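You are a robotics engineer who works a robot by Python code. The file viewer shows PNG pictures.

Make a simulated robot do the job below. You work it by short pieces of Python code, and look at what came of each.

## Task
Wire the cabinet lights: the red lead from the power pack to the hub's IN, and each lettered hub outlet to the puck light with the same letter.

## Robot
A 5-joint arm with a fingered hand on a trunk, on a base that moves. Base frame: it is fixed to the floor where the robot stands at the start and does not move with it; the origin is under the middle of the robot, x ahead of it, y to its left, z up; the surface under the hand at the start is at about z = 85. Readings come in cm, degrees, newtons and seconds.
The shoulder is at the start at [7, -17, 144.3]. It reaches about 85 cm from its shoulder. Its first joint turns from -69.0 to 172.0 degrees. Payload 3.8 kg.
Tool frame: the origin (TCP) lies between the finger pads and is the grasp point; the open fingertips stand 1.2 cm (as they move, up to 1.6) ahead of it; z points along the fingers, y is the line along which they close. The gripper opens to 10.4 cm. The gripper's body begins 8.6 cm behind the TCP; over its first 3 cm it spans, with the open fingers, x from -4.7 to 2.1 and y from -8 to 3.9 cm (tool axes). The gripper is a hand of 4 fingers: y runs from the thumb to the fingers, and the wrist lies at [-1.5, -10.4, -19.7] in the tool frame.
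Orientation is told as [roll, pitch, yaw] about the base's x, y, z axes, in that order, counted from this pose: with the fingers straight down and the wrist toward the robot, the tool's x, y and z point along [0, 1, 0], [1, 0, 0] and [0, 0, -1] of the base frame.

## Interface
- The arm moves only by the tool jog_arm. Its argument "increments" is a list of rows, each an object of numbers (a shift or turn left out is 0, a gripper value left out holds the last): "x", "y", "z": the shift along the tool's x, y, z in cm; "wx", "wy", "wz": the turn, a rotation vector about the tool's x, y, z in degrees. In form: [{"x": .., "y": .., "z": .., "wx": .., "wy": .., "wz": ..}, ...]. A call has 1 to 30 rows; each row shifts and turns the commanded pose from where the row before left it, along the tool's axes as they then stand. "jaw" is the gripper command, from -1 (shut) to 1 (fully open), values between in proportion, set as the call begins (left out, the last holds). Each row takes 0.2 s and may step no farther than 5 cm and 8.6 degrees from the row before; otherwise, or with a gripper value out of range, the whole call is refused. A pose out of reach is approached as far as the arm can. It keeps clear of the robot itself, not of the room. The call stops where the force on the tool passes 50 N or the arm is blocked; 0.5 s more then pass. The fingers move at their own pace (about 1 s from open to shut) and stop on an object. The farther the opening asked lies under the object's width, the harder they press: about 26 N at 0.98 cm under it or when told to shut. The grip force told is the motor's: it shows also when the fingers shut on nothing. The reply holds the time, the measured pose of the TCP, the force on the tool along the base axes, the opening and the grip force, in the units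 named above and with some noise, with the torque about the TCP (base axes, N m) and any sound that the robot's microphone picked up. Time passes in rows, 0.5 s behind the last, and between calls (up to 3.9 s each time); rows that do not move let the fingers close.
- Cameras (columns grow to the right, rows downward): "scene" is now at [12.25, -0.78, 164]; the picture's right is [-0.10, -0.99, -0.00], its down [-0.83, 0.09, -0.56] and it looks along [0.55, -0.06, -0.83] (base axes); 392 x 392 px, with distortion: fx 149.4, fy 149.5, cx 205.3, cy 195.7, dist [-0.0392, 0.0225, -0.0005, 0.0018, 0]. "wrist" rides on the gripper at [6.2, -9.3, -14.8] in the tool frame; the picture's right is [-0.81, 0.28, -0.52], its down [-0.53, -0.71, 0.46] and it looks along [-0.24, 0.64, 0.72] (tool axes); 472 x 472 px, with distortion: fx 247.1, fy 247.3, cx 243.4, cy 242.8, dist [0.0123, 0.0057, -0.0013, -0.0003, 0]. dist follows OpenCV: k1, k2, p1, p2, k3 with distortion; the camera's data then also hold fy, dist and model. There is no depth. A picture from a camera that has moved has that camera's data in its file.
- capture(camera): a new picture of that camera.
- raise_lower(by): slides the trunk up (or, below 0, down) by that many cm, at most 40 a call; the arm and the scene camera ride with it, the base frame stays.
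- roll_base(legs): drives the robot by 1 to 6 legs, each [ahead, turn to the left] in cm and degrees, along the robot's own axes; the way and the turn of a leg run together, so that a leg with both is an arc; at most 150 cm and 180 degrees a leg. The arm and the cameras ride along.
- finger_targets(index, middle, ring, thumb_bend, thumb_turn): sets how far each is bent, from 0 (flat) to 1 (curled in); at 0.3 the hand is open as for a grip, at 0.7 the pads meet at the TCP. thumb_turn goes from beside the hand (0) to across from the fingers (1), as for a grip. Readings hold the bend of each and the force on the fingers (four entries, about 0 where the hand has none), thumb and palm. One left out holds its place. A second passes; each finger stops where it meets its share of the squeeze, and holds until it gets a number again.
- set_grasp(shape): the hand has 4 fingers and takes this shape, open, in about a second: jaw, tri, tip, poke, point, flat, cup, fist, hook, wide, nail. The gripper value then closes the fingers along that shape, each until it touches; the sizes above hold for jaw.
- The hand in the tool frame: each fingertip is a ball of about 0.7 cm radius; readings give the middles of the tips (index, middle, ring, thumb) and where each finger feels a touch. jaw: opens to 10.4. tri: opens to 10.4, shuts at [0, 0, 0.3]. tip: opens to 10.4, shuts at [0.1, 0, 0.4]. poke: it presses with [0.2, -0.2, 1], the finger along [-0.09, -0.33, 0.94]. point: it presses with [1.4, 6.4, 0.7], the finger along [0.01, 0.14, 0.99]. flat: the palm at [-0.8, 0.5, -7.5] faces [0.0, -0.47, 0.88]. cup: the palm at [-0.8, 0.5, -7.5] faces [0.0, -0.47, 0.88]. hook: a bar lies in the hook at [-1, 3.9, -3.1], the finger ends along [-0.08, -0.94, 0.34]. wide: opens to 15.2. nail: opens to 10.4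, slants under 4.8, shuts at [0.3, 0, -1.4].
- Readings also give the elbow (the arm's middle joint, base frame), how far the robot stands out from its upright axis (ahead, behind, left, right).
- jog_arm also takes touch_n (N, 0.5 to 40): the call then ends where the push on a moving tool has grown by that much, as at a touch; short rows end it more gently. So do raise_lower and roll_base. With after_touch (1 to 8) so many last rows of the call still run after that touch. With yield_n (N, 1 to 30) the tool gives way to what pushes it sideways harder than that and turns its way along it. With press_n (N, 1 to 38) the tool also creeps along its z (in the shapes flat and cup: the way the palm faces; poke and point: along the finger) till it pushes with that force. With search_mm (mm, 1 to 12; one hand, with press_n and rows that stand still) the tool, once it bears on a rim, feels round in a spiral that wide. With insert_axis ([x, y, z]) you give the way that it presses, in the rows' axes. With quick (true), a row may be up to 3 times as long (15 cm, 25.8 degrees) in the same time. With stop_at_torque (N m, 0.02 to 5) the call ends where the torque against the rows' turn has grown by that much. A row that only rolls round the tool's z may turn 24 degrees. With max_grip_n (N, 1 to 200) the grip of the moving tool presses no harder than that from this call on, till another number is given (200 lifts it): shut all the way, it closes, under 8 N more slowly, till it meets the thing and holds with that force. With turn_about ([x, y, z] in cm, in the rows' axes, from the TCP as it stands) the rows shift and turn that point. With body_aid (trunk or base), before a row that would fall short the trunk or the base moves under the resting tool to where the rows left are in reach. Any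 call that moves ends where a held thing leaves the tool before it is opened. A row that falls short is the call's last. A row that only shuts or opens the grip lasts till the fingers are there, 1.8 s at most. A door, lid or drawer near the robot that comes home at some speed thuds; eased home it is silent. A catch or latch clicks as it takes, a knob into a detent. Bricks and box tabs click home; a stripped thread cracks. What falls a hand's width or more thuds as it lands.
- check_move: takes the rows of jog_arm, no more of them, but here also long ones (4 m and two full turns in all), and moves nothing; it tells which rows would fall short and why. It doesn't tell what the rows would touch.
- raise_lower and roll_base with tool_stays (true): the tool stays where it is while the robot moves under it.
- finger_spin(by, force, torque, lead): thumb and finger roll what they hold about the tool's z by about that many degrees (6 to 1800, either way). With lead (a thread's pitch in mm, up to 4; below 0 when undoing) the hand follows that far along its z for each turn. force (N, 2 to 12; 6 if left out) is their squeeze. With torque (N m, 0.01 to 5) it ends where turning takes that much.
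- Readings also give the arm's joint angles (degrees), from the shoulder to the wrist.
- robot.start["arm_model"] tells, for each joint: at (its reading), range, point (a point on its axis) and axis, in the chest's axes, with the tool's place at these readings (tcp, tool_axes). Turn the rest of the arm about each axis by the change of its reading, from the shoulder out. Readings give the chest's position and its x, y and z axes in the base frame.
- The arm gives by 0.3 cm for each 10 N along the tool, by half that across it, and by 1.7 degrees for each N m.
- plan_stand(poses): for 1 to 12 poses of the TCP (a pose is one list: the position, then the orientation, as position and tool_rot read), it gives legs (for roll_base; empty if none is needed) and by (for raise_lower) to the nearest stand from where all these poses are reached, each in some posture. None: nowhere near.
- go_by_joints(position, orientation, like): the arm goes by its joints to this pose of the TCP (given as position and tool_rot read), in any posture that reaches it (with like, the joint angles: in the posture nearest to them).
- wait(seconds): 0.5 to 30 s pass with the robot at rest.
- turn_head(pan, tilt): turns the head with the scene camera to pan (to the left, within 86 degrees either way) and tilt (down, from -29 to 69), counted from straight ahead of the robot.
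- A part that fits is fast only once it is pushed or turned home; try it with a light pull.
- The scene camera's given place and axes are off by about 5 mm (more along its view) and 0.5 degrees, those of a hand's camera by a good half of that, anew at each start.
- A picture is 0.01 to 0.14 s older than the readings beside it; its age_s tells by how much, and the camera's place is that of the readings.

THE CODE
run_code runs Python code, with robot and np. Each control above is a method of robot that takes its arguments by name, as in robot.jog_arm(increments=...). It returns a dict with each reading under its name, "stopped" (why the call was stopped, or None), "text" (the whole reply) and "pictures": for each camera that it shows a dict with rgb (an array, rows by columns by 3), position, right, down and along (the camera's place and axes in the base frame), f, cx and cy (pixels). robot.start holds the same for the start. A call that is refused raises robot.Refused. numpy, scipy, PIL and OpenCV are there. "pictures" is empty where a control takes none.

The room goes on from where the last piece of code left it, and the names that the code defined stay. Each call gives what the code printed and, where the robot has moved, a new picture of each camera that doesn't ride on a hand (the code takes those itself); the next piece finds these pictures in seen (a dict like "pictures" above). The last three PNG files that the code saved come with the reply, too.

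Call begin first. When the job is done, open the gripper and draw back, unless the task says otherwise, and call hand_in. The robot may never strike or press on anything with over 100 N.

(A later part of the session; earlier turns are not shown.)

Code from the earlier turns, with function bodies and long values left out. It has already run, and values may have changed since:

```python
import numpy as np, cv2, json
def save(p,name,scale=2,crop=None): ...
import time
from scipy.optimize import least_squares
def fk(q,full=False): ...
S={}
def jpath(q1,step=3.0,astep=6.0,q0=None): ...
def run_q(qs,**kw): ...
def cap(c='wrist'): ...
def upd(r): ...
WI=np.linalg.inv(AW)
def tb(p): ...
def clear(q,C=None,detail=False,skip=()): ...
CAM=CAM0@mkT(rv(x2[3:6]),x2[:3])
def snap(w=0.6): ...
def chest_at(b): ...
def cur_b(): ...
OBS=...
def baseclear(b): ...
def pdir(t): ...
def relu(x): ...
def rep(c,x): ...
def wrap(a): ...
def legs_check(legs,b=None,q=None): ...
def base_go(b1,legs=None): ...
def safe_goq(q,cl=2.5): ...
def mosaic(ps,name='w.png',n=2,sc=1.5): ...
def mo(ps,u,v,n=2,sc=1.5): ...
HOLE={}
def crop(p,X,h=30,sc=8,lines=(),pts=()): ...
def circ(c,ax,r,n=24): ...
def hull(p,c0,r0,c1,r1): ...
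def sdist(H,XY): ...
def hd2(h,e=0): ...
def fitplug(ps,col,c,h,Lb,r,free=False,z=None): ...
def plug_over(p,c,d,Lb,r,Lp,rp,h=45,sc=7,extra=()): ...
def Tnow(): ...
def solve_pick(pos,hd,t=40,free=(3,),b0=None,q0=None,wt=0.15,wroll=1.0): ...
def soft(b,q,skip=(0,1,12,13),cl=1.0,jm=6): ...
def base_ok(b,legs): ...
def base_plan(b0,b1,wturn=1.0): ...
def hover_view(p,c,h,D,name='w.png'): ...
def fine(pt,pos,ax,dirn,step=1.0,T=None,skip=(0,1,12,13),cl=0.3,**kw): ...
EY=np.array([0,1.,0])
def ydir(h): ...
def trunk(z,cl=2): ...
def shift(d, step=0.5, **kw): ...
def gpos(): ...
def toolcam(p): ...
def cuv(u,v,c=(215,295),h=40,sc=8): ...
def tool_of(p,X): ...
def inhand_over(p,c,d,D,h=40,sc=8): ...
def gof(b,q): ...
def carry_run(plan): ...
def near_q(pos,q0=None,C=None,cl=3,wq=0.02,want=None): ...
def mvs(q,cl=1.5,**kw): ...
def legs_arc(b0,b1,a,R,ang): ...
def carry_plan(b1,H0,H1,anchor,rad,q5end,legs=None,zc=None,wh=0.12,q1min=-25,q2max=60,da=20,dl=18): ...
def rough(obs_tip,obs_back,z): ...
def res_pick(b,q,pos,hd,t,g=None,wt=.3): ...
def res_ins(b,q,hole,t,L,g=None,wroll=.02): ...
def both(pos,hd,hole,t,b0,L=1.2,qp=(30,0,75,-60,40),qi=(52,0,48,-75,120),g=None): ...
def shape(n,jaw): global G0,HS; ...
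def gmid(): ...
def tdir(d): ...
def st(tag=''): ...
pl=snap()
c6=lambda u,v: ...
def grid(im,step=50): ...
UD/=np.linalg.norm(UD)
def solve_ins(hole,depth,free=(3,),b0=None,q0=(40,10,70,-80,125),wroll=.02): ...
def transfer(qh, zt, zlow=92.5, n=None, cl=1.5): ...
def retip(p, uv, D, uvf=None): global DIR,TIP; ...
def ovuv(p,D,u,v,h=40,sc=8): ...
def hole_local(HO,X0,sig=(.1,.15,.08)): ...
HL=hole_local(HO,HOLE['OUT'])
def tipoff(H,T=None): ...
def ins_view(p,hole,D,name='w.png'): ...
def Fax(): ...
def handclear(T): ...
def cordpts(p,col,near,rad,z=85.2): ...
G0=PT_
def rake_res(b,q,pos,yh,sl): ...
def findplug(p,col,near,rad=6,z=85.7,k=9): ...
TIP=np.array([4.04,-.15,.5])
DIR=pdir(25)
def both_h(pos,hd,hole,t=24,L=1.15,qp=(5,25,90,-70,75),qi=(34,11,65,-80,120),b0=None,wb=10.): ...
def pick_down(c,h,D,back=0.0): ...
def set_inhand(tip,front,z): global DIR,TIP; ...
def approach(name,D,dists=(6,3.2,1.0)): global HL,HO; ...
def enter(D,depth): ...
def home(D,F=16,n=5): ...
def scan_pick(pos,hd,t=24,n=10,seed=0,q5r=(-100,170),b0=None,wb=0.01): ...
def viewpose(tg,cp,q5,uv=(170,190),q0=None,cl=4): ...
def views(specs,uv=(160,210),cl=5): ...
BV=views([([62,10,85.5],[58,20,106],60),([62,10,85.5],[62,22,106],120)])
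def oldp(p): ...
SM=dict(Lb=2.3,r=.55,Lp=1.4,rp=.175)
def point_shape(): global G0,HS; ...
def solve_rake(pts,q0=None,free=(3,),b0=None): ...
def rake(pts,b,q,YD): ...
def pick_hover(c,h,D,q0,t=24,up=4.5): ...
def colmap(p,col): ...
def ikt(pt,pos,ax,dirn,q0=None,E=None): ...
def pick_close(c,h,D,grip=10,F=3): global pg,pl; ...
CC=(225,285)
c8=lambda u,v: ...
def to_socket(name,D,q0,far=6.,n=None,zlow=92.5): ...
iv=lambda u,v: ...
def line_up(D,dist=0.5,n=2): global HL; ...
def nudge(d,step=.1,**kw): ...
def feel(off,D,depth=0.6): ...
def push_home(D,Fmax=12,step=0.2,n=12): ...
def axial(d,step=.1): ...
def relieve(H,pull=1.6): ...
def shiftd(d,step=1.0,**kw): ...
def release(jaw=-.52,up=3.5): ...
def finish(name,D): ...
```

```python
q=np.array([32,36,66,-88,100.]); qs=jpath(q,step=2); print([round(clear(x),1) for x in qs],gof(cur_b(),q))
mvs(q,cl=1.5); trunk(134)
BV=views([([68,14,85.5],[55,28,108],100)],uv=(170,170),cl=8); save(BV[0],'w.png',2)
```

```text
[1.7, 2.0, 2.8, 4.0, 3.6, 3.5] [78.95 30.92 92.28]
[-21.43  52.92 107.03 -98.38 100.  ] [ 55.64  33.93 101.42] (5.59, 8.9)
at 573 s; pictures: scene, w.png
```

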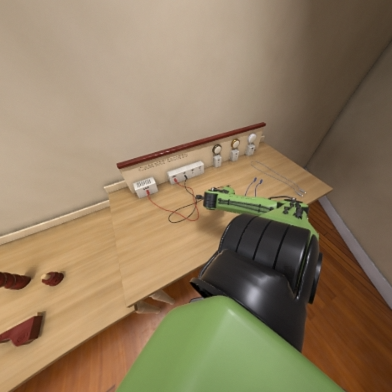

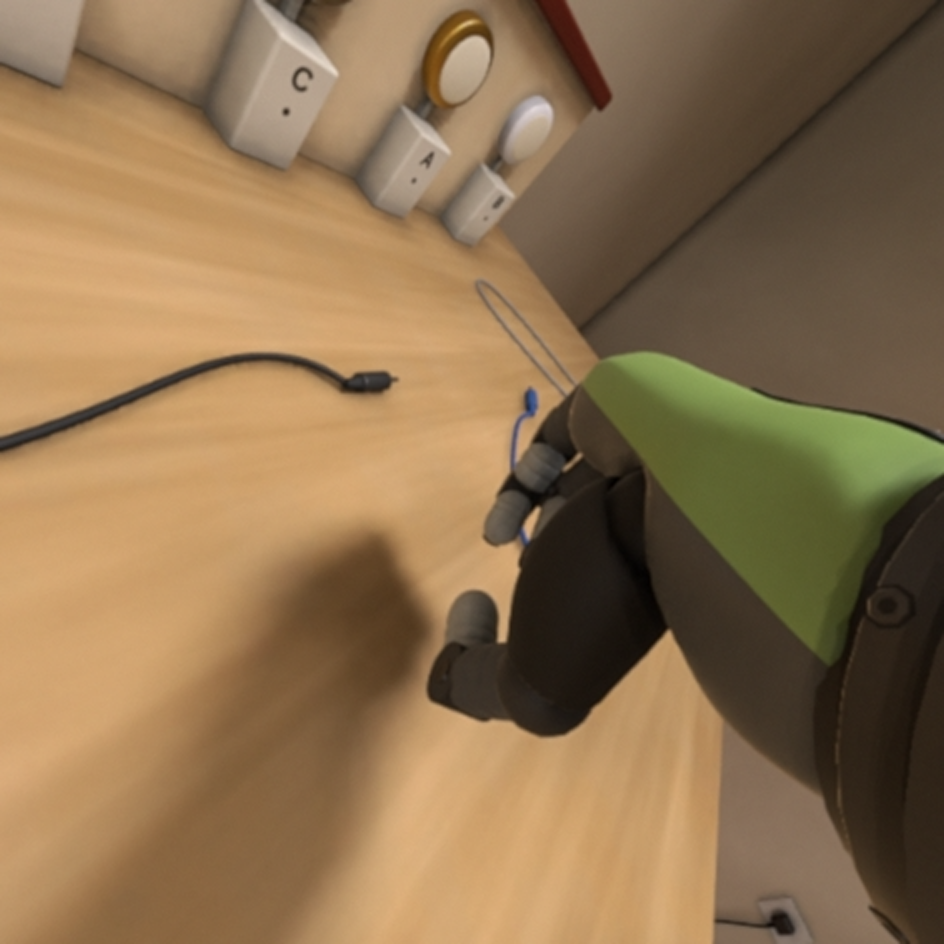

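```python
def multi(fs,b0,qs0,wb=0.005,zs=None,nfev=80,extra=None):
    n=len(fs); b0=np.array(b0,float)
    def res(x):
        o=[wb*(x[:3]-b0[:3]),[relu(abs(x[2])-100),relu(-12-x[0])]]
        for i,f in enumerate(fs):
            z=x[3+6*i]; q=x[4+6*i:9+6*i]; o+=[f(np.r_[x[:3],z],q),[.2*relu(q[1]-65),.2*relu(-30-q[0]),.1*relu(38-q[2]),.01*(z-x[3])]]
        if extra: o.append(extra(x))
        return np.concatenate(o)
    x0=np.r_[b0[:3],np.concatenate([np.r_[130 if zs is None else zs[i],q] for i,q in enumerate(qs0)])]
    s=least_squares(res,x0,max_nfev=nfev); return s.cost,s.x
def show(c,x):
    for i in range((len(x)-3)//6): rep(c,np.r_[x[:3],x[3+6*i:9+6*i]])
def part(x,i): return np.r_[x[:3],x[3+6*i]],x[4+6*i:9+6*i]
def f_pick(pos,hd,t,wt=.5): return lambda b,q: res_pick(b,q,np.array(pos,float),hd,t,wt=wt)
def f_ins(name,t=26,L=1.15):
    def f(b,q):
        T=WI@chest_at(b)@fk(q); p=pdir(t)
        return np.r_[10*((T@np.r_[G0+L*p,1])[:3]-HOLE[name]),200*(T[:3,:3]@p-[1,0,0]),soft(b,q,skip=(0,1,12,13),jm=10,cl=.6),0.01*q[1],.01*np.degrees(np.arcsin(T[2,1]))]
    return f
t0=time.time()
K1=np.array([67.11,10.24,85.55,-88.2]); PL=np.array([70,-2,85.8])
for t in (-20,0):
  for ph in (-10,-35):
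    c,x=multi([f_pick(K1[:3]+[0,0,.25],K1[3]+180,t),f_pick(PL,ph+180,t)],[12,-5,40],[[20,10,80,-70,20],[10,30,70,-40,30]],nfev=50); print(t,ph); show(c,x)
for ph in (-10,-35):
    c,x=multi([f_pick(PL,ph,24),f_ins('lA')],[14,5,25],[[5,30,80,-100,150],[30,20,65,-80,120]],nfev=50); print(ph); show(c,x)
print(time.time()-t0)
```

```text
-20 -10
cost 0.06 b [  6.79 -21.66  93.39 143.69] q [  5.24  39.5   48.82 -69.74  75.46] roll 0 base [3.  9.3] {'table': (0.77, 1)}
cost 0.06 b [  6.79 -21.66  93.39 147.01] q [-30.78  47.22  48.11   8.22  40.93] roll 0 base [3.  9.3] {'table': (0.77, 1)}
-20 -35
cost 0.02 b [  6.68  -3.26  69.42 134.53] q [ -8.54  41.53  92.86 -87.79  66.02] roll -0 base [15.8 12. ] {'table': (0.76, 1)}
cost 0.02 b [  6.68  -3.26  69.42 146.05] q [-30.03  46.58  66.37 -11.16  40.93] roll 0 base [15.8 12. ] {'table': (0.76, 1)}
0 -10
cost 265.28 b [ 12.78 -15.12  23.34 147.16] q [ 31.4  -11.12  23.01 -13.47  27.04] roll -2 base [ 2.8 15.1] {'table': (0.35, 8)}
cost 265.28 b [ 12.78 -15.12  23.34 126.52] q [ 19.74  -8.    94.06 -79.07 -58.32] roll -9 base [ 2.8 15.1] {'table': (0.24, 1)}
0 -35
cost 1.40 b [ 10.31 -17.28  89.95 147.03] q [-13.46  38.11  67.14 -55.33  96.8 ] roll 0 base [3. 7.] {'table': (0.84, 13)}
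cost 1.40 b [ 10.31 -17.28  89.95 147.1 ] q [-37.63  47.44  57.65   3.58  72.54] roll 1 base [3. 7.] {'table': (0.82, 13)}
-10
cost 0.38 b [ 19.94  37.8   10.94 123.01] q [  -2.41   43.08  109.35 -102.52  122.73] roll -0 base [ 4.1 11.3] {'table': (0.6, 8)}
cost 0.38 b [ 19.94  37.8   10.94 136.67] q [ 30.2   34.87  41.23 -51.69  98.6 ] roll -7 base [ 4.1 11.3] {'board': (2.57, 20), 'rail': (1.77, 20), 'lA': (0.69, 1)}
-35
cost 0.13 b [ 19.59  36.36  21.8  133.5 ] q [  -3.4    38.81   86.9  -103.27  150.31] roll -0 base [5.5 8.7] {'table': (0.6, 8)}
cost 0.13 b [ 19.59  36.36  21.8  132.01] q [ 10.13  47.56  62.85 -64.98 114.35] roll 4 base [5.5 8.7] {'board': (2.53, 20), 'rail': (1.99, 20), 'lA': (0.61, 1)}
10.778995275497437
at 573 s; pictures: none, as the robot has not moved
```

```python
def f_pick2(pos,hd,t):
    def f(b,q):
        T=WI@chest_at(b)@fk(q); pl=T[:3,:3].T@hd2(hd); leg,col=baseclear(b)
        return np.r_[10*((T@np.r_[G0,1])[:3]-pos),.7*57*pl[1],.7*57*T[2,1],.3*(np.degrees(np.arctan2(pl[2],pl[0]))-t),2*relu(2.5-leg),2*relu(7-col),relu(16-q[2]),relu(-112-q[3]),relu(q[4]-169),2*relu(121.5-b[3]),2*relu(.5-clear(q,chest_at(b),skip=(0,1,12,13))),.02*(q[2]-25),.02*(b[0]-8),.02*(b[1]-50)]
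    return f
f=f_pick2(K1[:3]+[0,0,.25],K1[3],24)
s=least_squares(lambda x:f(x[:4],x[4:]),np.r_[6.3,53,28,123,45,47,22,-109,166]); rep(s.cost,s.x); print(s.fun[:6]); xd=s.x
print({k:v for k,v in clear(xd[4:],chest_at(xd[:4]),True,skip=(0,1,12,13)).items() if v[0]<8})
c,xi2=multi([f_ins('lA')],[14,42,20],[[30,40,50,-60,110]],wb=0.02); show(c,xi2)
```

```text
cost 0.00 b [  7.75  51.33  29.38 122.52] q [  46.36   46.93   22.73 -112.    169.  ] roll -0 base [ 2.5 18.6] {'table': (0.6, 8)}
[-0. -0.  0.  0. -0. -0.]
{'table': (0.6, 8), 'board': (7.63, 19), 'rail': (7.22, 19), 'hub': (7.21, 19)}
cost 0.37 b [ 16.8   35.83  14.01 134.95] q [ 33.79  36.01  37.97 -52.93  98.92] roll -8 base [ 7.4 13.6] {'board': (2.57, 20), 'rail': (1.77, 20), 'lA': (0.69, 1)}
at 573 s; pictures: none, as the robot has not moved
```

```python
trunk(142); safe_goq(np.array([5,28,105,-95,140.]))
base_go(xd[:3]+[-.4,-.1,0])
def solve_pick2(c,h,q0,t=24,free=(3,)):
    b0=cur_b(); f=f_pick2(np.array(c)+[0,0,.25],h,t); free=list(free)
    def full(x):
        b=b0.copy(); b[free]=x[5:]; return b
    s=least_squares(lambda x:f(full(x),x[:5])[[0,1,2,3,4,5,8,9,10,11,12,13]],np.r_[q0,[123 if i==3 else b0[i] for i in free]]); b=full(s.x); rep(s.cost,np.r_[b,s.x[:5]]); print('yaw,roll',s.fun[3:5]/.7,'t',t+s.fun[5]/.3); return b,s.x[:5]
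b,qg=solve_pick2(K1[:3],K1[3],xd[4:]); b2,qg2=solve_pick2(K1[:3],K1[3],xd[4:],free=(2,3))
```

```text
legs [[-16.0, 0.0], [0.0, -17.6], [17.5, 0.0], [0.0, 20.6]] clear [ 2.89 18.97 14.61]
b [  7.79  51.38  29.59 142.02] None
cost 0.00 b [  7.79  51.38  29.59 122.77] q [  46.5    47.06   21.73 -111.22  169.01] roll 0 base [ 2.4 18.5] {'table': (0.61, 8)}
yaw,roll [0.   0.02] t 23.98221047119101
cost 0.00 b [  7.79  51.38  29.3  122.55] q [  46.31   46.89   22.8  -112.    168.99] roll -0 base [ 2.4 18.6] {'table': (0.6, 8)}
yaw,roll [ 0. -0.] t 24.005718900562375
at 580 s; pictures: scene
```

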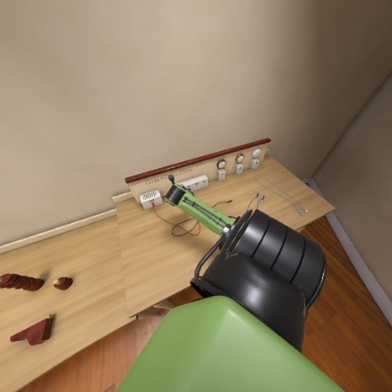

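```python
def down_to(c,h,D,b,qg,n=None):
    transfer(qg,b[3]+6,zlow=95,n=n); trunk(b[3]+1.7,1.0)
    g=gmid(); e=(Tnow()@np.r_[g,1])[:3]-c; print('over',e)
    if np.hypot(e[0],e[1])>0.1:
        T=Tnow(); fine(g,np.r_[c[:2],c[2]+e[2]],EY,T[:3,1]*.5+ydir(h)*.5,step=.8)
    e=(Tnow()@np.r_[g,1])[:3]-c; upd(robot.raise_lower(by=float(0.85-e[2]),touch_n=2)); p=snap()
    pl_=p['T'][:3,:3].T@hd2(h); print('over',(p['T']@np.r_[g,1])[:3]-c,'yaw %.1f t %.1f roll %.1f'%(57*pl_[1],np.degrees(np.arctan2(pl_[2],pl_[0])),57*p['T'][2,1])); hover_view(p,c,h,D); return p
p=down_to(K1[:3],K1[3],SM,b,qg)
```

```text
[69.7 30.5 97.9] 0.0 2.18
[69.9 19.3 93.3] 0.1 2.18
[67.1 10.4 91.9] 0.1 2.18
over [0.14 0.15 2.12]
fine err [-0.01 -0.   -0.03] ang 0.10 F [-0.36  0.46  0.  ] cz 124.59
over [0.06 0.03 0.93] yaw -0.0 t 25.4 roll -0.1
at 594 s; pictures: scene, w.png
```

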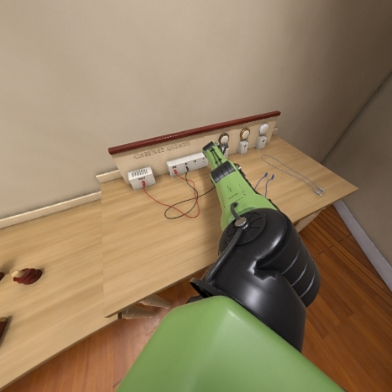

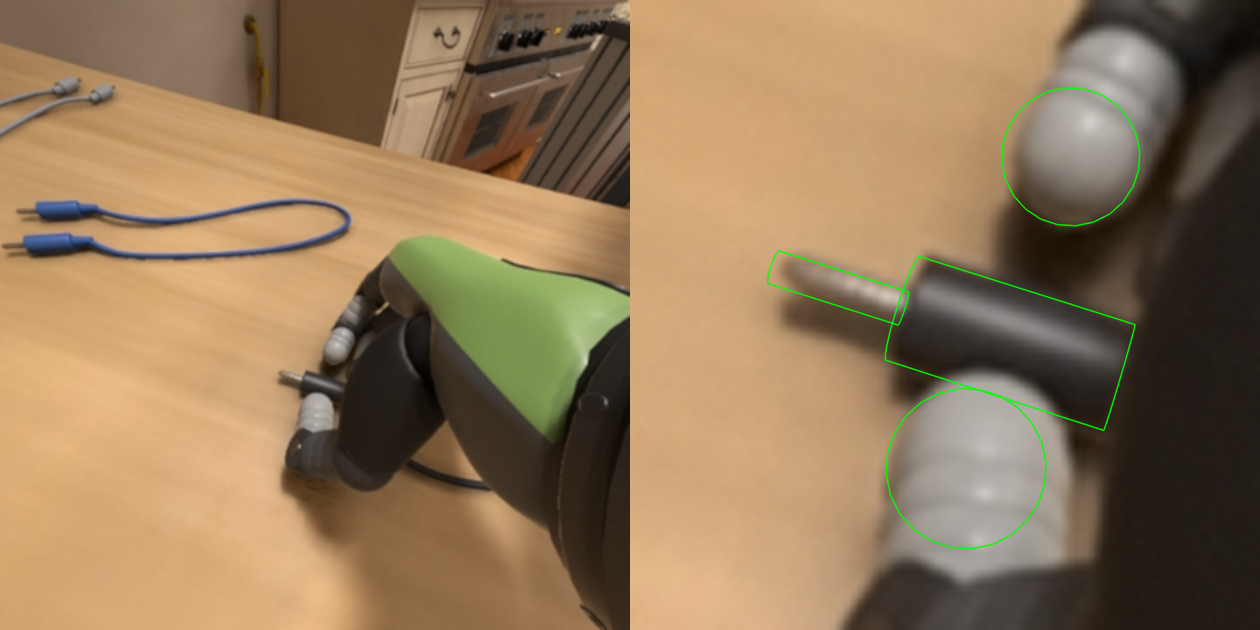

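```python
pick_close(K1[:3],K1[3],SM,F=4.5)
b0=cur_b(); tgt=np.array([16.5,35,14.])
print(base_plan(b0,tgt))
def legs_backfwd(b0,b1,a):
    s=b0[:2]+a*hd2(b0[2])[:2]; d=np.array(b1[:2])-s; h=np.degrees(np.arctan2(d[1],d[0])); return [[a,0],[0,wrap(h-b0[2])],[np.linalg.norm(d),0],[0,wrap(b1[2]-h)]]
legs=legs_backfwd(b0,tgt,-22); print(np.round(legs,1),legs_check(legs)[0])
```

```text
>> stopped: the force on the tool changed by as much as was asked; the commanded pose is now the measured one
touch t 595.4 open 2.21 ff [0.3, 0.0, 0.0, 0.0, 0.0, 0.1] touch None tips [0.24, 1.78, -1.4] [0.26, -1.97, -1.57] F [0.64 0.49 1.  ]
shut t 597.8 open 0.9 ff [4.3, 0.0, 0.1, 0.1, 3.6, 0.1] touch [[0.18, 0.68, -1.14], None, None, [0.22, -0.76, -1.42]] tips [0.37, 1.03, -1.42] [0.26, -1.34, -1.64] F [0.5  0.09 4.09]
[-0.03 -0.06  0.29]
lifted t 601.3 open 0.53 ff [4.5, 0.0, 0.0, 0.1, 4.3, 0.0] touch [[0.3, 0.39, -1.27], None, None, [0.15, -0.72, -1.39]] tips [0.36, 0.88, -1.29] [0.27, -1.29, -1.52] F [ 0.4  -0.24 -0.06]
[[-24, 0], [0, np.float64(-38.157426732418486)], [np.float64(29.86112251284403), 0], [0, np.float64(22.620685756749396)], [0, 0]]
[[-22.    0. ]
 [  0.  -40.7]
 [ 28.3   0. ]
 [  0.   25.1]] [ 2.42 13.9   1.47]
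at 601 s; pictures: scene, w.png
```

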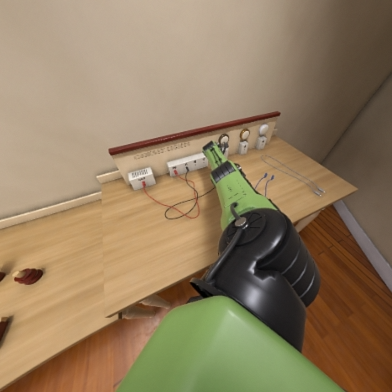

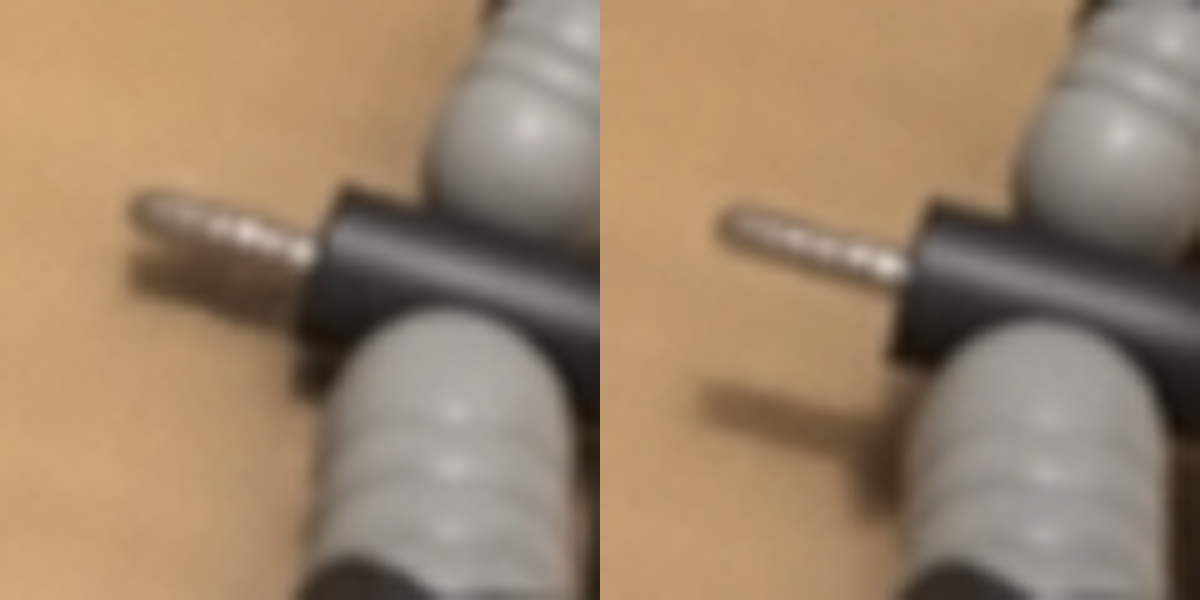

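```python
set_inhand((132,208),(321,264),85.55); retip(pl,c8(118,222),SM,c8(314,277))
trunk(131)
plan=carry_plan(tgt,[60,16,94],[68,8,94],[75,32,85],36,110,legs=legs,da=14,dl=11)
```

```text
tip [ 2.39 -0.15 -0.16] front [ 1.15 -0.12 -0.76] len 1.37 dir [ 0.9  -0.02  0.43]
tip moved [ 0.03 -0.11  0.07] len 1.42 dir [ 0.9  -0.04  0.43]
[-11.   0.] q [  10.   45.   81. -109.  167.] g [71. 17. 94.] [61. 11. 94.] dir -47 1 r 27 (6.93, 8.9) [ 2.3 18.4  7. ]
[-11.   0.] q [ 10.  43.  86. -94. 161.] g [67. 18. 94.] [57. 12. 94.] dir -28 4 r 28 (6.49, 8.9) [13.3 27.9  6.5]
[  0. -14.] q [ 20.  34.  81. -82. 155.] g [63. 23. 94.] [57.  6. 94.] dir -31 5 r 33 (5.81, 8.9) [24.3 37.5  6. ]
[  0. -14.] q [ 23.  18.  85. -74. 149.] g [60. 24. 94.] [54.  8. 94.] dir -32 7 r 33 (5.17, 8.9) [24.3 41.1  5.7]
[  0. -14.] q [ 34.   6.  71. -68. 143.] g [61. 20. 94.] [54.  4. 94.] dir -36 4 r 36 (5.22, 8.9) [24.3 42.4  5.6]
[9. 0.] q [ 33.   6.  73. -72. 137.] g [53.  5. 94.] [63.  3. 94.] dir -31 3 r 36 (5.58, 8.9) [17.7 33.2  5.9]
[9. 0.] q [ 29.  -1.  81. -79. 131.] g [61. 11. 94.] [70.  9. 94.] dir -23 -0 r 27 (5.77, 8.9) [12.2 23.9  5.8]
[9. 0.] q [ 14.   4. 103. -82. 125.] g [62.  7. 94.] [71.  5. 94.] dir -19 5 r 30 (5.62, 8.9) [ 8.1 14.6  6. ]
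[ 0. 13.] q [  9.   8. 111. -87. 119.] g [66.  3. 94.] [72. 15. 94.] dir -1 2 r 31 (5.92, 8.9) [ 8.1 14.6  6. ]
[ 0. 13.] q [  2.  26. 116. -90. 113.] g [67.  3. 94.] [72. 15. 94.] dir 15 -5 r 32 (5.87, 8.9) [ 8.1 13.9  7.2]
at 603 s; pictures: scene
```

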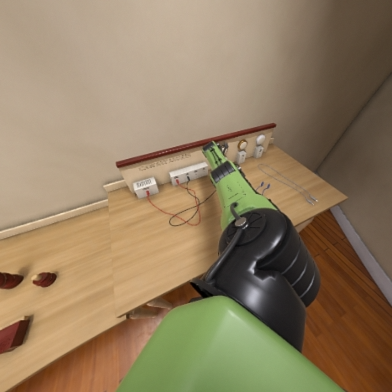

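```python
def held(): r=S['r']; return r['finger forces'][0]>2 and r['opening']>0.25
def carry_run(plan,pics=True):
    ims=[]
    for q,stp,be in plan:
        if np.abs(q-S['q']).max()>1.5: mvs(q,cl=2.5)
        assert held(),'lost'
        m,_=legs_check([stp]); assert m[0]>1 and m[1]>5.5 and m[2]>2.5,m
        r=upd(robot.roll_base(legs=[[float(stp[0]),float(stp[1])]]))
        print('b',np.round(cur_b(),1),'g',np.round(gpos(),1),'F',r['ft_force'],'fing',r['finger forces'][0],r['opening'],r['stopped'])
        assert not r['stopped'] and held(),'lost'
        if pics: ims.append(crop(cap(),CC,30,4))
    if pics: mosaic(ims,'s.png',5,1)
carry_run(plan)
```

```text
b [ -1.8  45.9  29.6 131.2] g [61.1 11.  93.7] F [0.3, -0.3, -0.4] fing 4.3 0.53 None
b [-11.5  40.5  29.5 131.2] g [56.9 11.9 93.9] F [-0.3, -0.3, 1.2] fing 4.4 0.52 None
b [-11.3  40.6  15.8 131.2] g [56.7  6.  94. ] F [0.3, 0.4, -1.0] fing 4.3 0.52 None
b [-11.3  40.6   2.4 131.2] g [54.   7.8 94.3] F [0.2, 0.6, 0.2] fing 4.3 0.52 None
b [-11.3  40.6 -10.8 131.2] g [54.4  4.4 94.4] F [0.8, 0.0, 0.0] fing 4.2 0.52 None
b [ -2.   38.8 -10.9 131.3] g [62.8  3.  94.2] F [-0.7, 0.3, -0.2] fing 4.3 0.52 None
b [  7.3  36.9 -10.9 131.2] g [70.7  8.9 94.1] F [-0.2, -0.8, 1.0] fing 4.3 0.52 None
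b [ 17.1  35.1 -10.9 131.3] g [71.8  4.7 94.3] F [0.0, 1.3, -0.6] fing 4.2 0.53 None
b [ 16.9  35.1   1.7 131.1] g [72.3 14.8 93.9] F [0.0, -0.6, -0.4] fing 4.2 0.53 None
b [ 17.   35.1  14.  131.1] g [72.9 14.5 93.9] F [0.2, 0.2, -0.1] fing 4.1 0.53 None
at 636 s; pictures: scene, s.png
```

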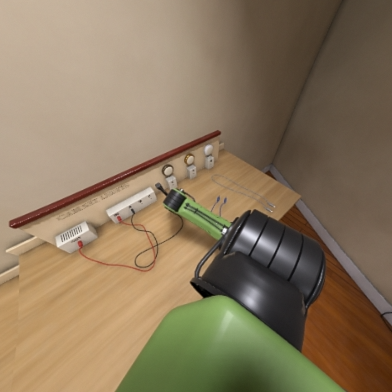

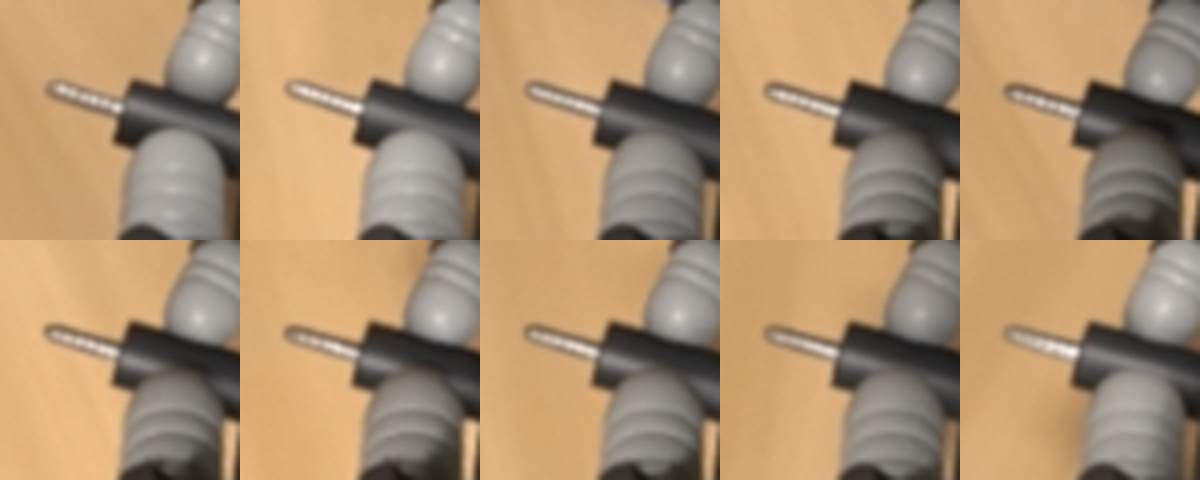

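```python
to_socket('lA',SM,xi2[4:9],n=3); p=approach('lA',SM,(5.5,3,1.1))
```

```text
cost 2.33 b [ 16.95  35.07  14.02 137.53] q [ 38.56  34.49  27.   -47.75  99.52] roll -11 base [ 7.9 13.4] {'board': (2.17, 20), 'rail': (1.37, 20), 'lA': (0.62, 13)}
[74.7  6.2 93.4] 4.1 0.53
[76.5 -2.2 92.1] 4.0 0.53
[ 78.3 -10.3  92. ] 4.1 0.53
fine err [0.11 0.13 0.13] ang 0.11 F [ 0.59 -0.63 -0.1 ] cz 137.73
5.5 [-0.25  0.45] [-5.43  0.11  0.06]
fine err [-0.05 -0.03 -0.01] ang 0.26 F [-0.77  0.5  -0.2 ] cz 137.72
3 [-0.05 -0.07] [-3.04 -0.03  0.01]
fine err [-0.09  0.08  0.  ] ang 0.13 F [-0.06 -0.31  0.  ] cz 137.72
1.1 [-0.13  0.32] [-1.16  0.06 -0.01]
hole [ 86.73 -10.24  89.03] [ 0.    0.02 -0.  ] [ 0.16 -0.4  -0.14  0.5   0.01 -0.14  0.02  0.12 -0.03]
 t 648.9 open 0.53 ff [4.1, 0.1, 0.1, 0.0, 3.9, 0.0] touch [[0.3, 0.37, -1.16], None, None, [0.2, -0.9, -1.29]] tips [0.44, 0.76, -1.33] [0.27, -1.29, -1.52] F [-0.    0.32 -0.38]
at 649 s; pictures: scene, w.png
```

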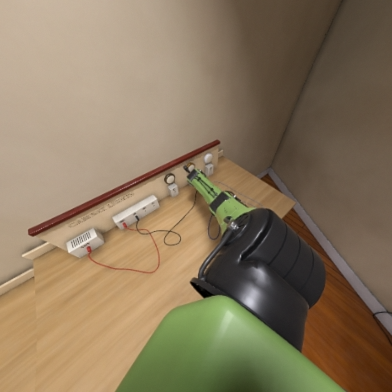

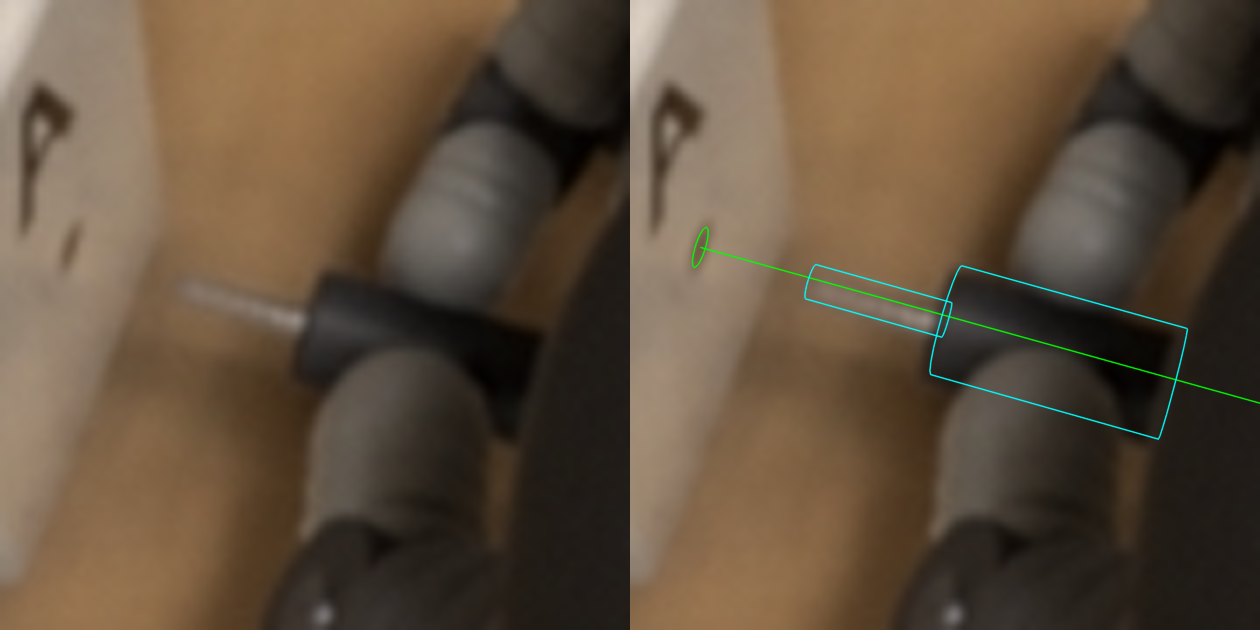

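```python
retip(p,iv(177,287),SM,iv(311,326)); TIP=TIP+0.06*(TIP-CAM[:3,3])/np.linalg.norm(TIP-CAM[:3,3])
p,off=line_up(SM,dist=.55); p=feel(off,SM)
```

```text
tip moved [-0.   -0.06  0.03] len 1.39 dir [ 0.9  -0.03  0.43]
fine err [ 0.1  -0.1   0.05] ang 0.21 F [-0.15  0.38  0.4 ] cz 137.72
seen [-0.48  1.08] tip-hole [-0.48 -0.18  0.08]
fine err [ 0.02 -0.    0.02] ang 0.17 F [ 0.22  0.63 -0.9 ] cz 137.72
seen [0.42 0.77] tip-hole [-0.49 -0.03  0.04]
  >> stopped in row 11: the force on the tool changed by as much as was asked; the commanded pose now lies on the row's line, as far along as the tool got
STOPPED stopped in row 11: the force on the tool changed by as much as was asked; the commanded pose now lies on the row's line, as far along as the tool got
 t 655.1 open 0.52 ff [7.0, 0.1, 0.0, 0.0, 5.8, 0.1] touch [[0.21, 0.43, -1.1], None, None, [0.27, -0.67, -1.4]] tips [0.42, 0.77, -1.27] [0.27, -1.29, -1.52] F [-0.63 -0.19  0.54]
advance [ 0.42  0.   -0.07]
at 655 s; pictures: scene, w.png
```

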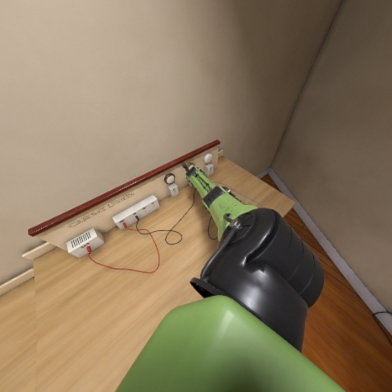

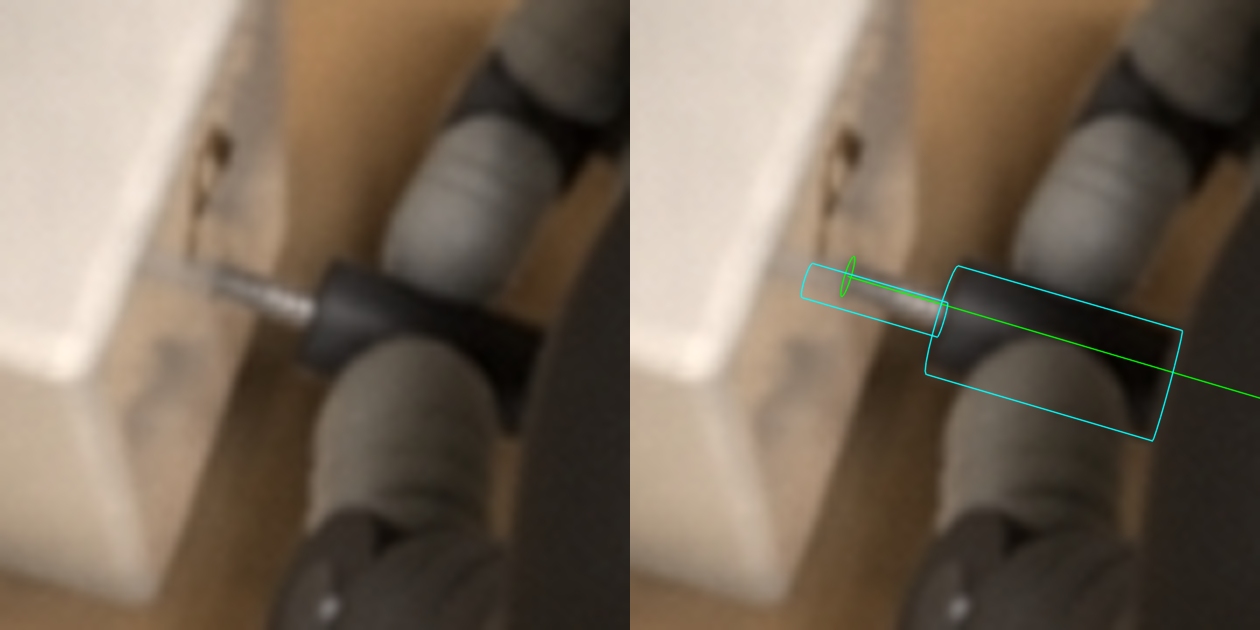

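```python
def push_home(D,Fmax=13,n=14):
    heard=False; upd(robot.jog_arm(increments=[{}],jaw=-1,max_grip_n=200))
    for i in range(n):
        F=tb(S['r'].get('mean force',S['r']['ft_force'])); f=-F@UD; step=0.12 if heard or f>9 else 0.2
        if f>(Fmax if heard else Fmax+4): break
        lat=np.clip((F-(F@UD)*UD)*0.015,-.05,.05)*(np.abs(F)>1.0)
        T=Tnow(); t0=(T@np.r_[TIP,1])[:3]; E=T@np.linalg.inv(WI@S['C']@fk(S['q'])); d0=T[:3,:3]@DIR; qs=[S['q']]
        for s in (.5,1): qs.append(ikt(TIP,t0+s*(step*UD+lat),DIR,d0,qs[-1],E)[0])
        r=run_q(qs+[qs[-1]]*2); heard=heard or 'snap' in r['text'] or 'click' in r['text']
        print('tip',tipoff(HL),'F',tb(r.get('mean force',r['ft_force'])),'open',r['opening'],r['finger forces'][0],[x for x in r.get('touch',[]) if x])
        if r['stopped'] or r['finger forces'][0]<2 or tipoff(HL)[0]>D['Lp']+0.5: break
    p=snap(); ins_view(p,HL,D); return heard
print(push_home(SM))
```

```text
tip [ 0.47  0.14 -0.12] F [-3.15 -0.12  0.35] open 0.41 21.9 [[0.3, 0.38, -0.94], [0.31, -0.7, -1.0]]
tip [ 0.7   0.25 -0.13] F [-5.39  0.93  0.88] open 0.41 22.4 [[0.21, 0.4, -0.89], [0.34, -0.72, -1.05]]
tip [ 0.8   0.15 -0.17] F [-5.71  0.92  0.68] open 0.41 22.8 [[0.17, 0.45, -1.02], [0.34, -0.71, -1.04]]
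tip [ 0.85  0.12 -0.26] F [-8.89  0.87  1.94] open 0.42 23.9 [[0.31, 0.41, -0.96], [0.4, -0.7, -0.93]]
tip [ 1.07  0.12 -0.1 ] F [-9.95  1.6   0.66] open 0.39 24.8 [[0.25, 0.38, -1.02], [0.48, -0.71, -1.06]]
tip [ 1.12  0.13 -0.12] F [-11.52   1.66   2.44] open 0.43 25.2 [[0.38, 0.37, -1.0], [0.43, -0.73, -1.01]]
tip [ 1.12  0.13 -0.2 ] F [-12.07   1.32   1.28] open 0.43 24.9 [[0.27, 0.37, -0.99], [0.38, -0.7, -1.0]]
tip [ 1.2   0.09 -0.19] F [-14.19   1.41   1.14] open 0.45 25.6 [[0.25, 0.3, -1.03], [0.43, -0.72, -1.08]]
  >> heard: snap
tip [ 1.46  0.22 -0.13] F [-10.44  -0.08   0.67] open 0.45 25.8 [[0.25, 0.4, -0.98], [0.36, -0.73, -1.17]]
tip [ 1.6   0.15 -0.13] F [-11.63   0.44   0.52] open 0.45 25.8 [[0.26, 0.46, -1.03], [0.37, -0.68, -1.08]]
tip [ 1.68  0.2  -0.13] F [-13.21   0.6    1.09] open 0.45 25.6 [[0.34, 0.4, -0.99], [0.43, -0.67, -1.13]]
True
at 667 s; pictures: scene, w.png
```

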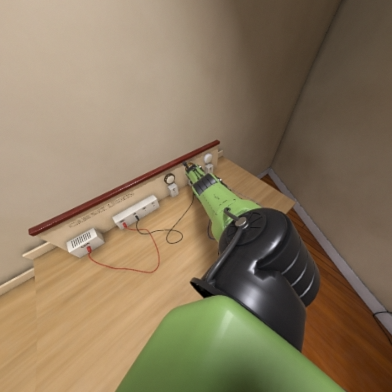

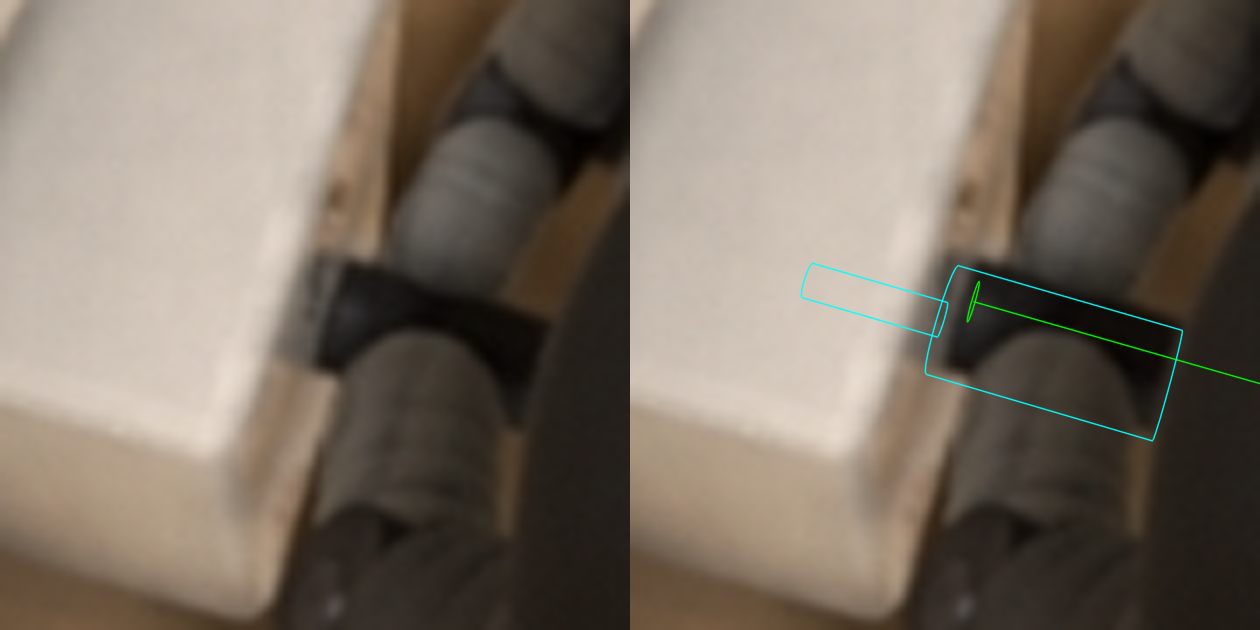

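```python
p=finish('lA',SM)
```

```text
F -13.7 [ 1.65  0.2  -0.16] | F -7.5 [ 1.63  0.17 -0.05] | F -2.3 [ 1.46  0.06 -0.06] | F -0.5 [1.51 0.08 0.01] | F -0.3 [ 1.52  0.07 -0.03] | F 1.0 [ 1.49  0.12 -0.05] | F 1.6 [ 1.49  0.12 -0.04] | F 0.3 [1.58 0.23 0.03]
open t 675.8 open 2.26 ff [0.1, 0.1, 0.1, 0.0, 0.0, 0.0] touch None tips [0.26, 1.86, -1.38] [0.34, -1.98, -1.44] F [-0.38 -0.77 -0.22]
fine err [ 0.03 -0.15  0.01] ang 0.18 F [ 0.65 -0.32 -1.1 ] cz 137.65
away t 677.7 open 2.24 ff [0.0, 0.0, 0.0, 0.0, 0.0, 0.1] touch None tips [0.26, 1.86, -1.38] [0.34, -1.98, -1.44] F [ 0.65 -0.32 -1.1 ]
fine err [-0.04  0.07  0.14] ang 0.38 F [-0.35  0.36  0.3 ] cz 137.65
at 680 s; pictures: scene, w.png
```

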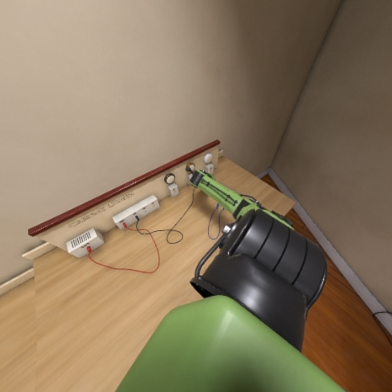

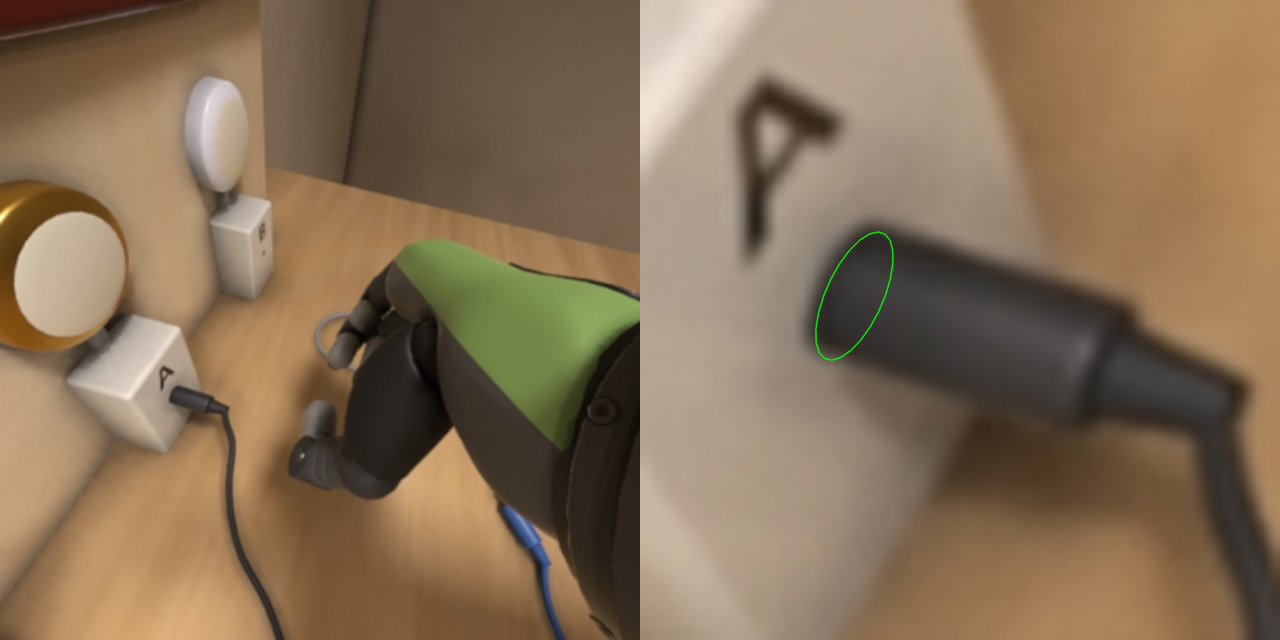

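```python
trunk(143); safe_goq(np.array([-5,32,115,-90,100.]))
def multi_best(fs,n=6,seed=0,v0=0,b_rng=((-10,18),(-35,45),(-20,90)),q5=None,**kw):
    rng=np.random.default_rng(seed); out=[]
    for i in range(n):
        b0=np.array([rng.uniform(*r) for r in b_rng]); qs0=[]; zs=[]
        for k,f in enumerate(fs):
            best=None
            for j in range(3):
                x0=np.r_[rng.uniform(126,145),rng.uniform(-15,40),rng.uniform(0,50),rng.uniform(40,100),rng.uniform(-105,-30),rng.uniform(0,160)]
                s=least_squares(lambda x:f(np.r_[b0,x[0]],x[1:]),x0,max_nfev=12)
                if best is None or s.cost<best.cost: best=s
            qs0.append(best.x[1:]); zs.append(best.x[0])
        out.append(multi(fs,b0,qs0,zs=zs,nfev=40,wb=0.002,**kw))
    out.sort(key=lambda a:a[0]); return out
G1=np.array([40.3,-24.8,85.55,190.]); G2=np.array([41.1,-28.7,85.55,190.]); UP=np.array([0,0,.25])
t0=time.time()
for t,ph in ((20,110),(20,95)):
    print('grey1 turn',t,ph)
    for c,x in multi_best([f_pick(G1[:3]+UP,10,t),f_pick([47,-15,85.8],ph-180,t)],n=4,b_rng=((-10,10),(-10,25),(0,50)))[:1]: show(c,x)
for ph in (110,95):
    print('grey1 pick',ph)
    for c,x in multi_best([f_pick([47,-15,85.8],ph,24)],n=5,b_rng=((-10,10),(-35,0),(20,90)))[:2]: show(c,x)
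print(time.time()-t0)
```

```text
grey1 turn 20 110
cost 0.00 b [ -4.26  23.06  20.76 142.  ] q [-30.    48.32  78.05 -47.35 133.05] roll 0 base [30.3 32.8] {'table': (0.8, 13)}
cost 0.00 b [ -4.26  23.06  20.76 138.96] q [  23.59   30.76   42.97 -101.74  166.  ] roll -0 base [30.3 32.8] {'table': (0.8, 13)}
grey1 turn 20 95
cost 0.00 b [ 11.88  36.91   3.94 143.5 ] q [-29.31  49.28  64.29 -23.02 120.53] roll 0 base [ 9.3 21.3] {'table': (0.8, 13)}
cost 0.00 b [ 11.88  36.91   3.94 142.99] q [ 20.73  30.07  38.   -93.45 166.  ] roll 0 base [ 9.3 21.3] {'table': (0.8, 13)}
grey1 pick 110
cost 0.00 b [ -0.98 -25.79  64.32 147.  ] q [-29.45  31.07  82.87 -14.24  77.58] roll -0 base [ 7.8 20.3] {'table': (0.6, 8)}
cost 0.00 b [  3.22 -28.09  60.95 147.  ] q [-27.06  23.3   87.86 -19.99  67.5 ] roll 0 base [ 3.  16.6] {'table': (0.6, 8)}
grey1 pick 95
cost 0.00 b [  1.89 -23.17  47.41 133.21] q [-29.03  27.72 119.81 -50.72  72.99] roll 0 base [ 6.4 20.3] {'table': (0.6, 8)}
cost 0.00 b [  2.85 -28.96  27.15 146.32] q [ -6.38  -6.5   80.18 -31.    27.03] roll 0 base [ 3. 24.] {'table': (0.6, 8)}
40.44916582107544
at 683 s; pictures: scene
```

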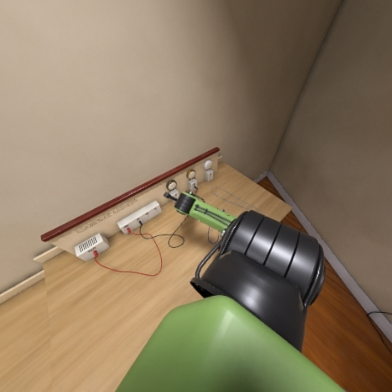

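```python
b0=cur_b()
for t,ph,PLc in ((20,95,[47,-15,85.8]),(20,90,[49,-16,85.8]),(20,100,[47,-15,85.8])):
    c,x=multi([f_pick(G1[:3]+UP,10,t),f_pick(PLc,ph-180,t)],[*b0[:2],4],[[-29,49,64,-23,120],[20,30,38,-93,166]],zs=[143,143],extra=lambda x:5*(x[:2]-b0[:2])); show(c,x)
c,xg=multi([f_pick(G1[:3]+UP,10,20),f_pick([47,-15,85.8],95-180,20)],[12,37,4],[[-29,49,64,-23,120],[20,30,38,-93,166]],zs=[143,143],extra=lambda x:[5*(x[1]-b0[1]-(x[0]-b0[0])*np.tan(np.radians(14))),.5*relu(-22-x[4])]); show(c,xg)
```

```text
cost 0.73 b [ 17.12  35.23  -3.14 143.12] q [-31.31  48.7   73.91 -27.45 115.21] roll -1 base [ 7.7 16.3] {'table': (0.79, 1)}
cost 0.73 b [ 17.12  35.23  -3.14 139.5 ] q [  10.07   27.9    66.26 -109.08  165.27] roll -0 base [ 7.7 16.3] {'table': (0.82, 13)}
cost 0.77 b [ 17.12  35.23  -3.48 142.96] q [-31.2   48.78  74.35 -27.66 115.02] roll -1 base [ 7.7 16.2] {'table': (0.8, 1)}
cost 0.77 b [ 17.12  35.23  -3.48 138.62] q [  17.34   27.82   57.64 -109.1   166.15] roll -0 base [ 7.7 16.2] {'table': (0.82, 13)}
cost 1.06 b [ 17.11  35.23  -2.45 143.47] q [-31.52  48.53  72.96 -26.98 115.57] roll -1 base [ 7.7 16.5] {'table': (0.79, 1)}
cost 1.06 b [ 17.11  35.23  -2.45 138.95] q [   6.85   29.02   71.18 -109.1   162.4 ] roll -0 base [ 7.7 16.5] {'table': (0.82, 1)}
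cost 0.07 b [ -3.23  30.13  14.23 146.22] q [-12.29  42.18  52.18 -29.68 114.19] roll 0 base [24.5 33.6] {'table': (0.8, 13)}
cost 0.07 b [ -3.23  30.13  14.23 131.77] q [  35.29   34.4    36.4  -109.04  166.14] roll 0 base [24.5 33.6] {'table': (0.8, 13)}
at 683 s; pictures: none, as the robot has not moved
```

```python
base_go(None,legs=[[-20,0]]); upd(robot.turn_head(pan=-55,tilt=55))
b0=cur_b()
c,xg=multi([f_pick(G1[:3]+UP,10,20),f_pick([47,-15,85.8],95-180,20)],b0[:3],[xg[4:9],xg[10:15]],zs=[143,132],extra=lambda x:np.r_[5*(x[:2]-b0[:2]),relu(x[3]-142.5),.05*(x[2]-b0[2])]); show(c,xg)
base_go(None,legs=[[0,xg[2]-b0[2]]])
GV=views([([41,-27,85.5],[36,-8,104],100),([41,-27,85.5],[40,-10,104],150)],uv=(160,210),cl=6)
for i,G in enumerate((G1,G2)):
    x=fitplug(GV,'grey',G[:3],G[3],2.3,.55); print(x); G[:]=x[:4]
mosaic([plug_over(p,G[:3],hd2(G[3]),2.3,.55,1.4,.175,30,7) for G in (G1,G2) for p in GV],'s.png',4,1)
```

```text
legs [[-20.0, 0.0]] clear [ 7.74 13.27 16.37]
b [ -2.89  30.18  14.01 142.99] None
cost 0.98 b [ -2.81  30.13  13.72 143.  ] q [-19.68  46.28  63.96 -34.86 121.05] roll 1 base [24.2 33.3] {'table': (0.73, 13)}
cost 0.98 b [ -2.81  30.13  13.72 132.13] q [  34.77   33.93   37.02 -109.03  166.18] roll 0 base [24.2 33.3] {'table': (0.8, 13)}
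legs [[0.0, -0.3]] clear [24.16 33.21 16.33]
b [ -2.81  30.13  13.71 142.98] None
[-31.    52.14  96.13 -82.47 100.  ] [ 36.63  -7.33 102.86] (7.34, 8.9)
[-30.9   47.15  97.13 -78.35 150.  ] [ 36.46  -8.95 105.85] (5.84, 8.9)
[ 40.53 -24.89  85.55 191.52   2.3    0.62]
[ 41.21 -28.76  85.55 186.02   2.3    0.6 ]
at 691 s; pictures: scene, w.png, s.png
```

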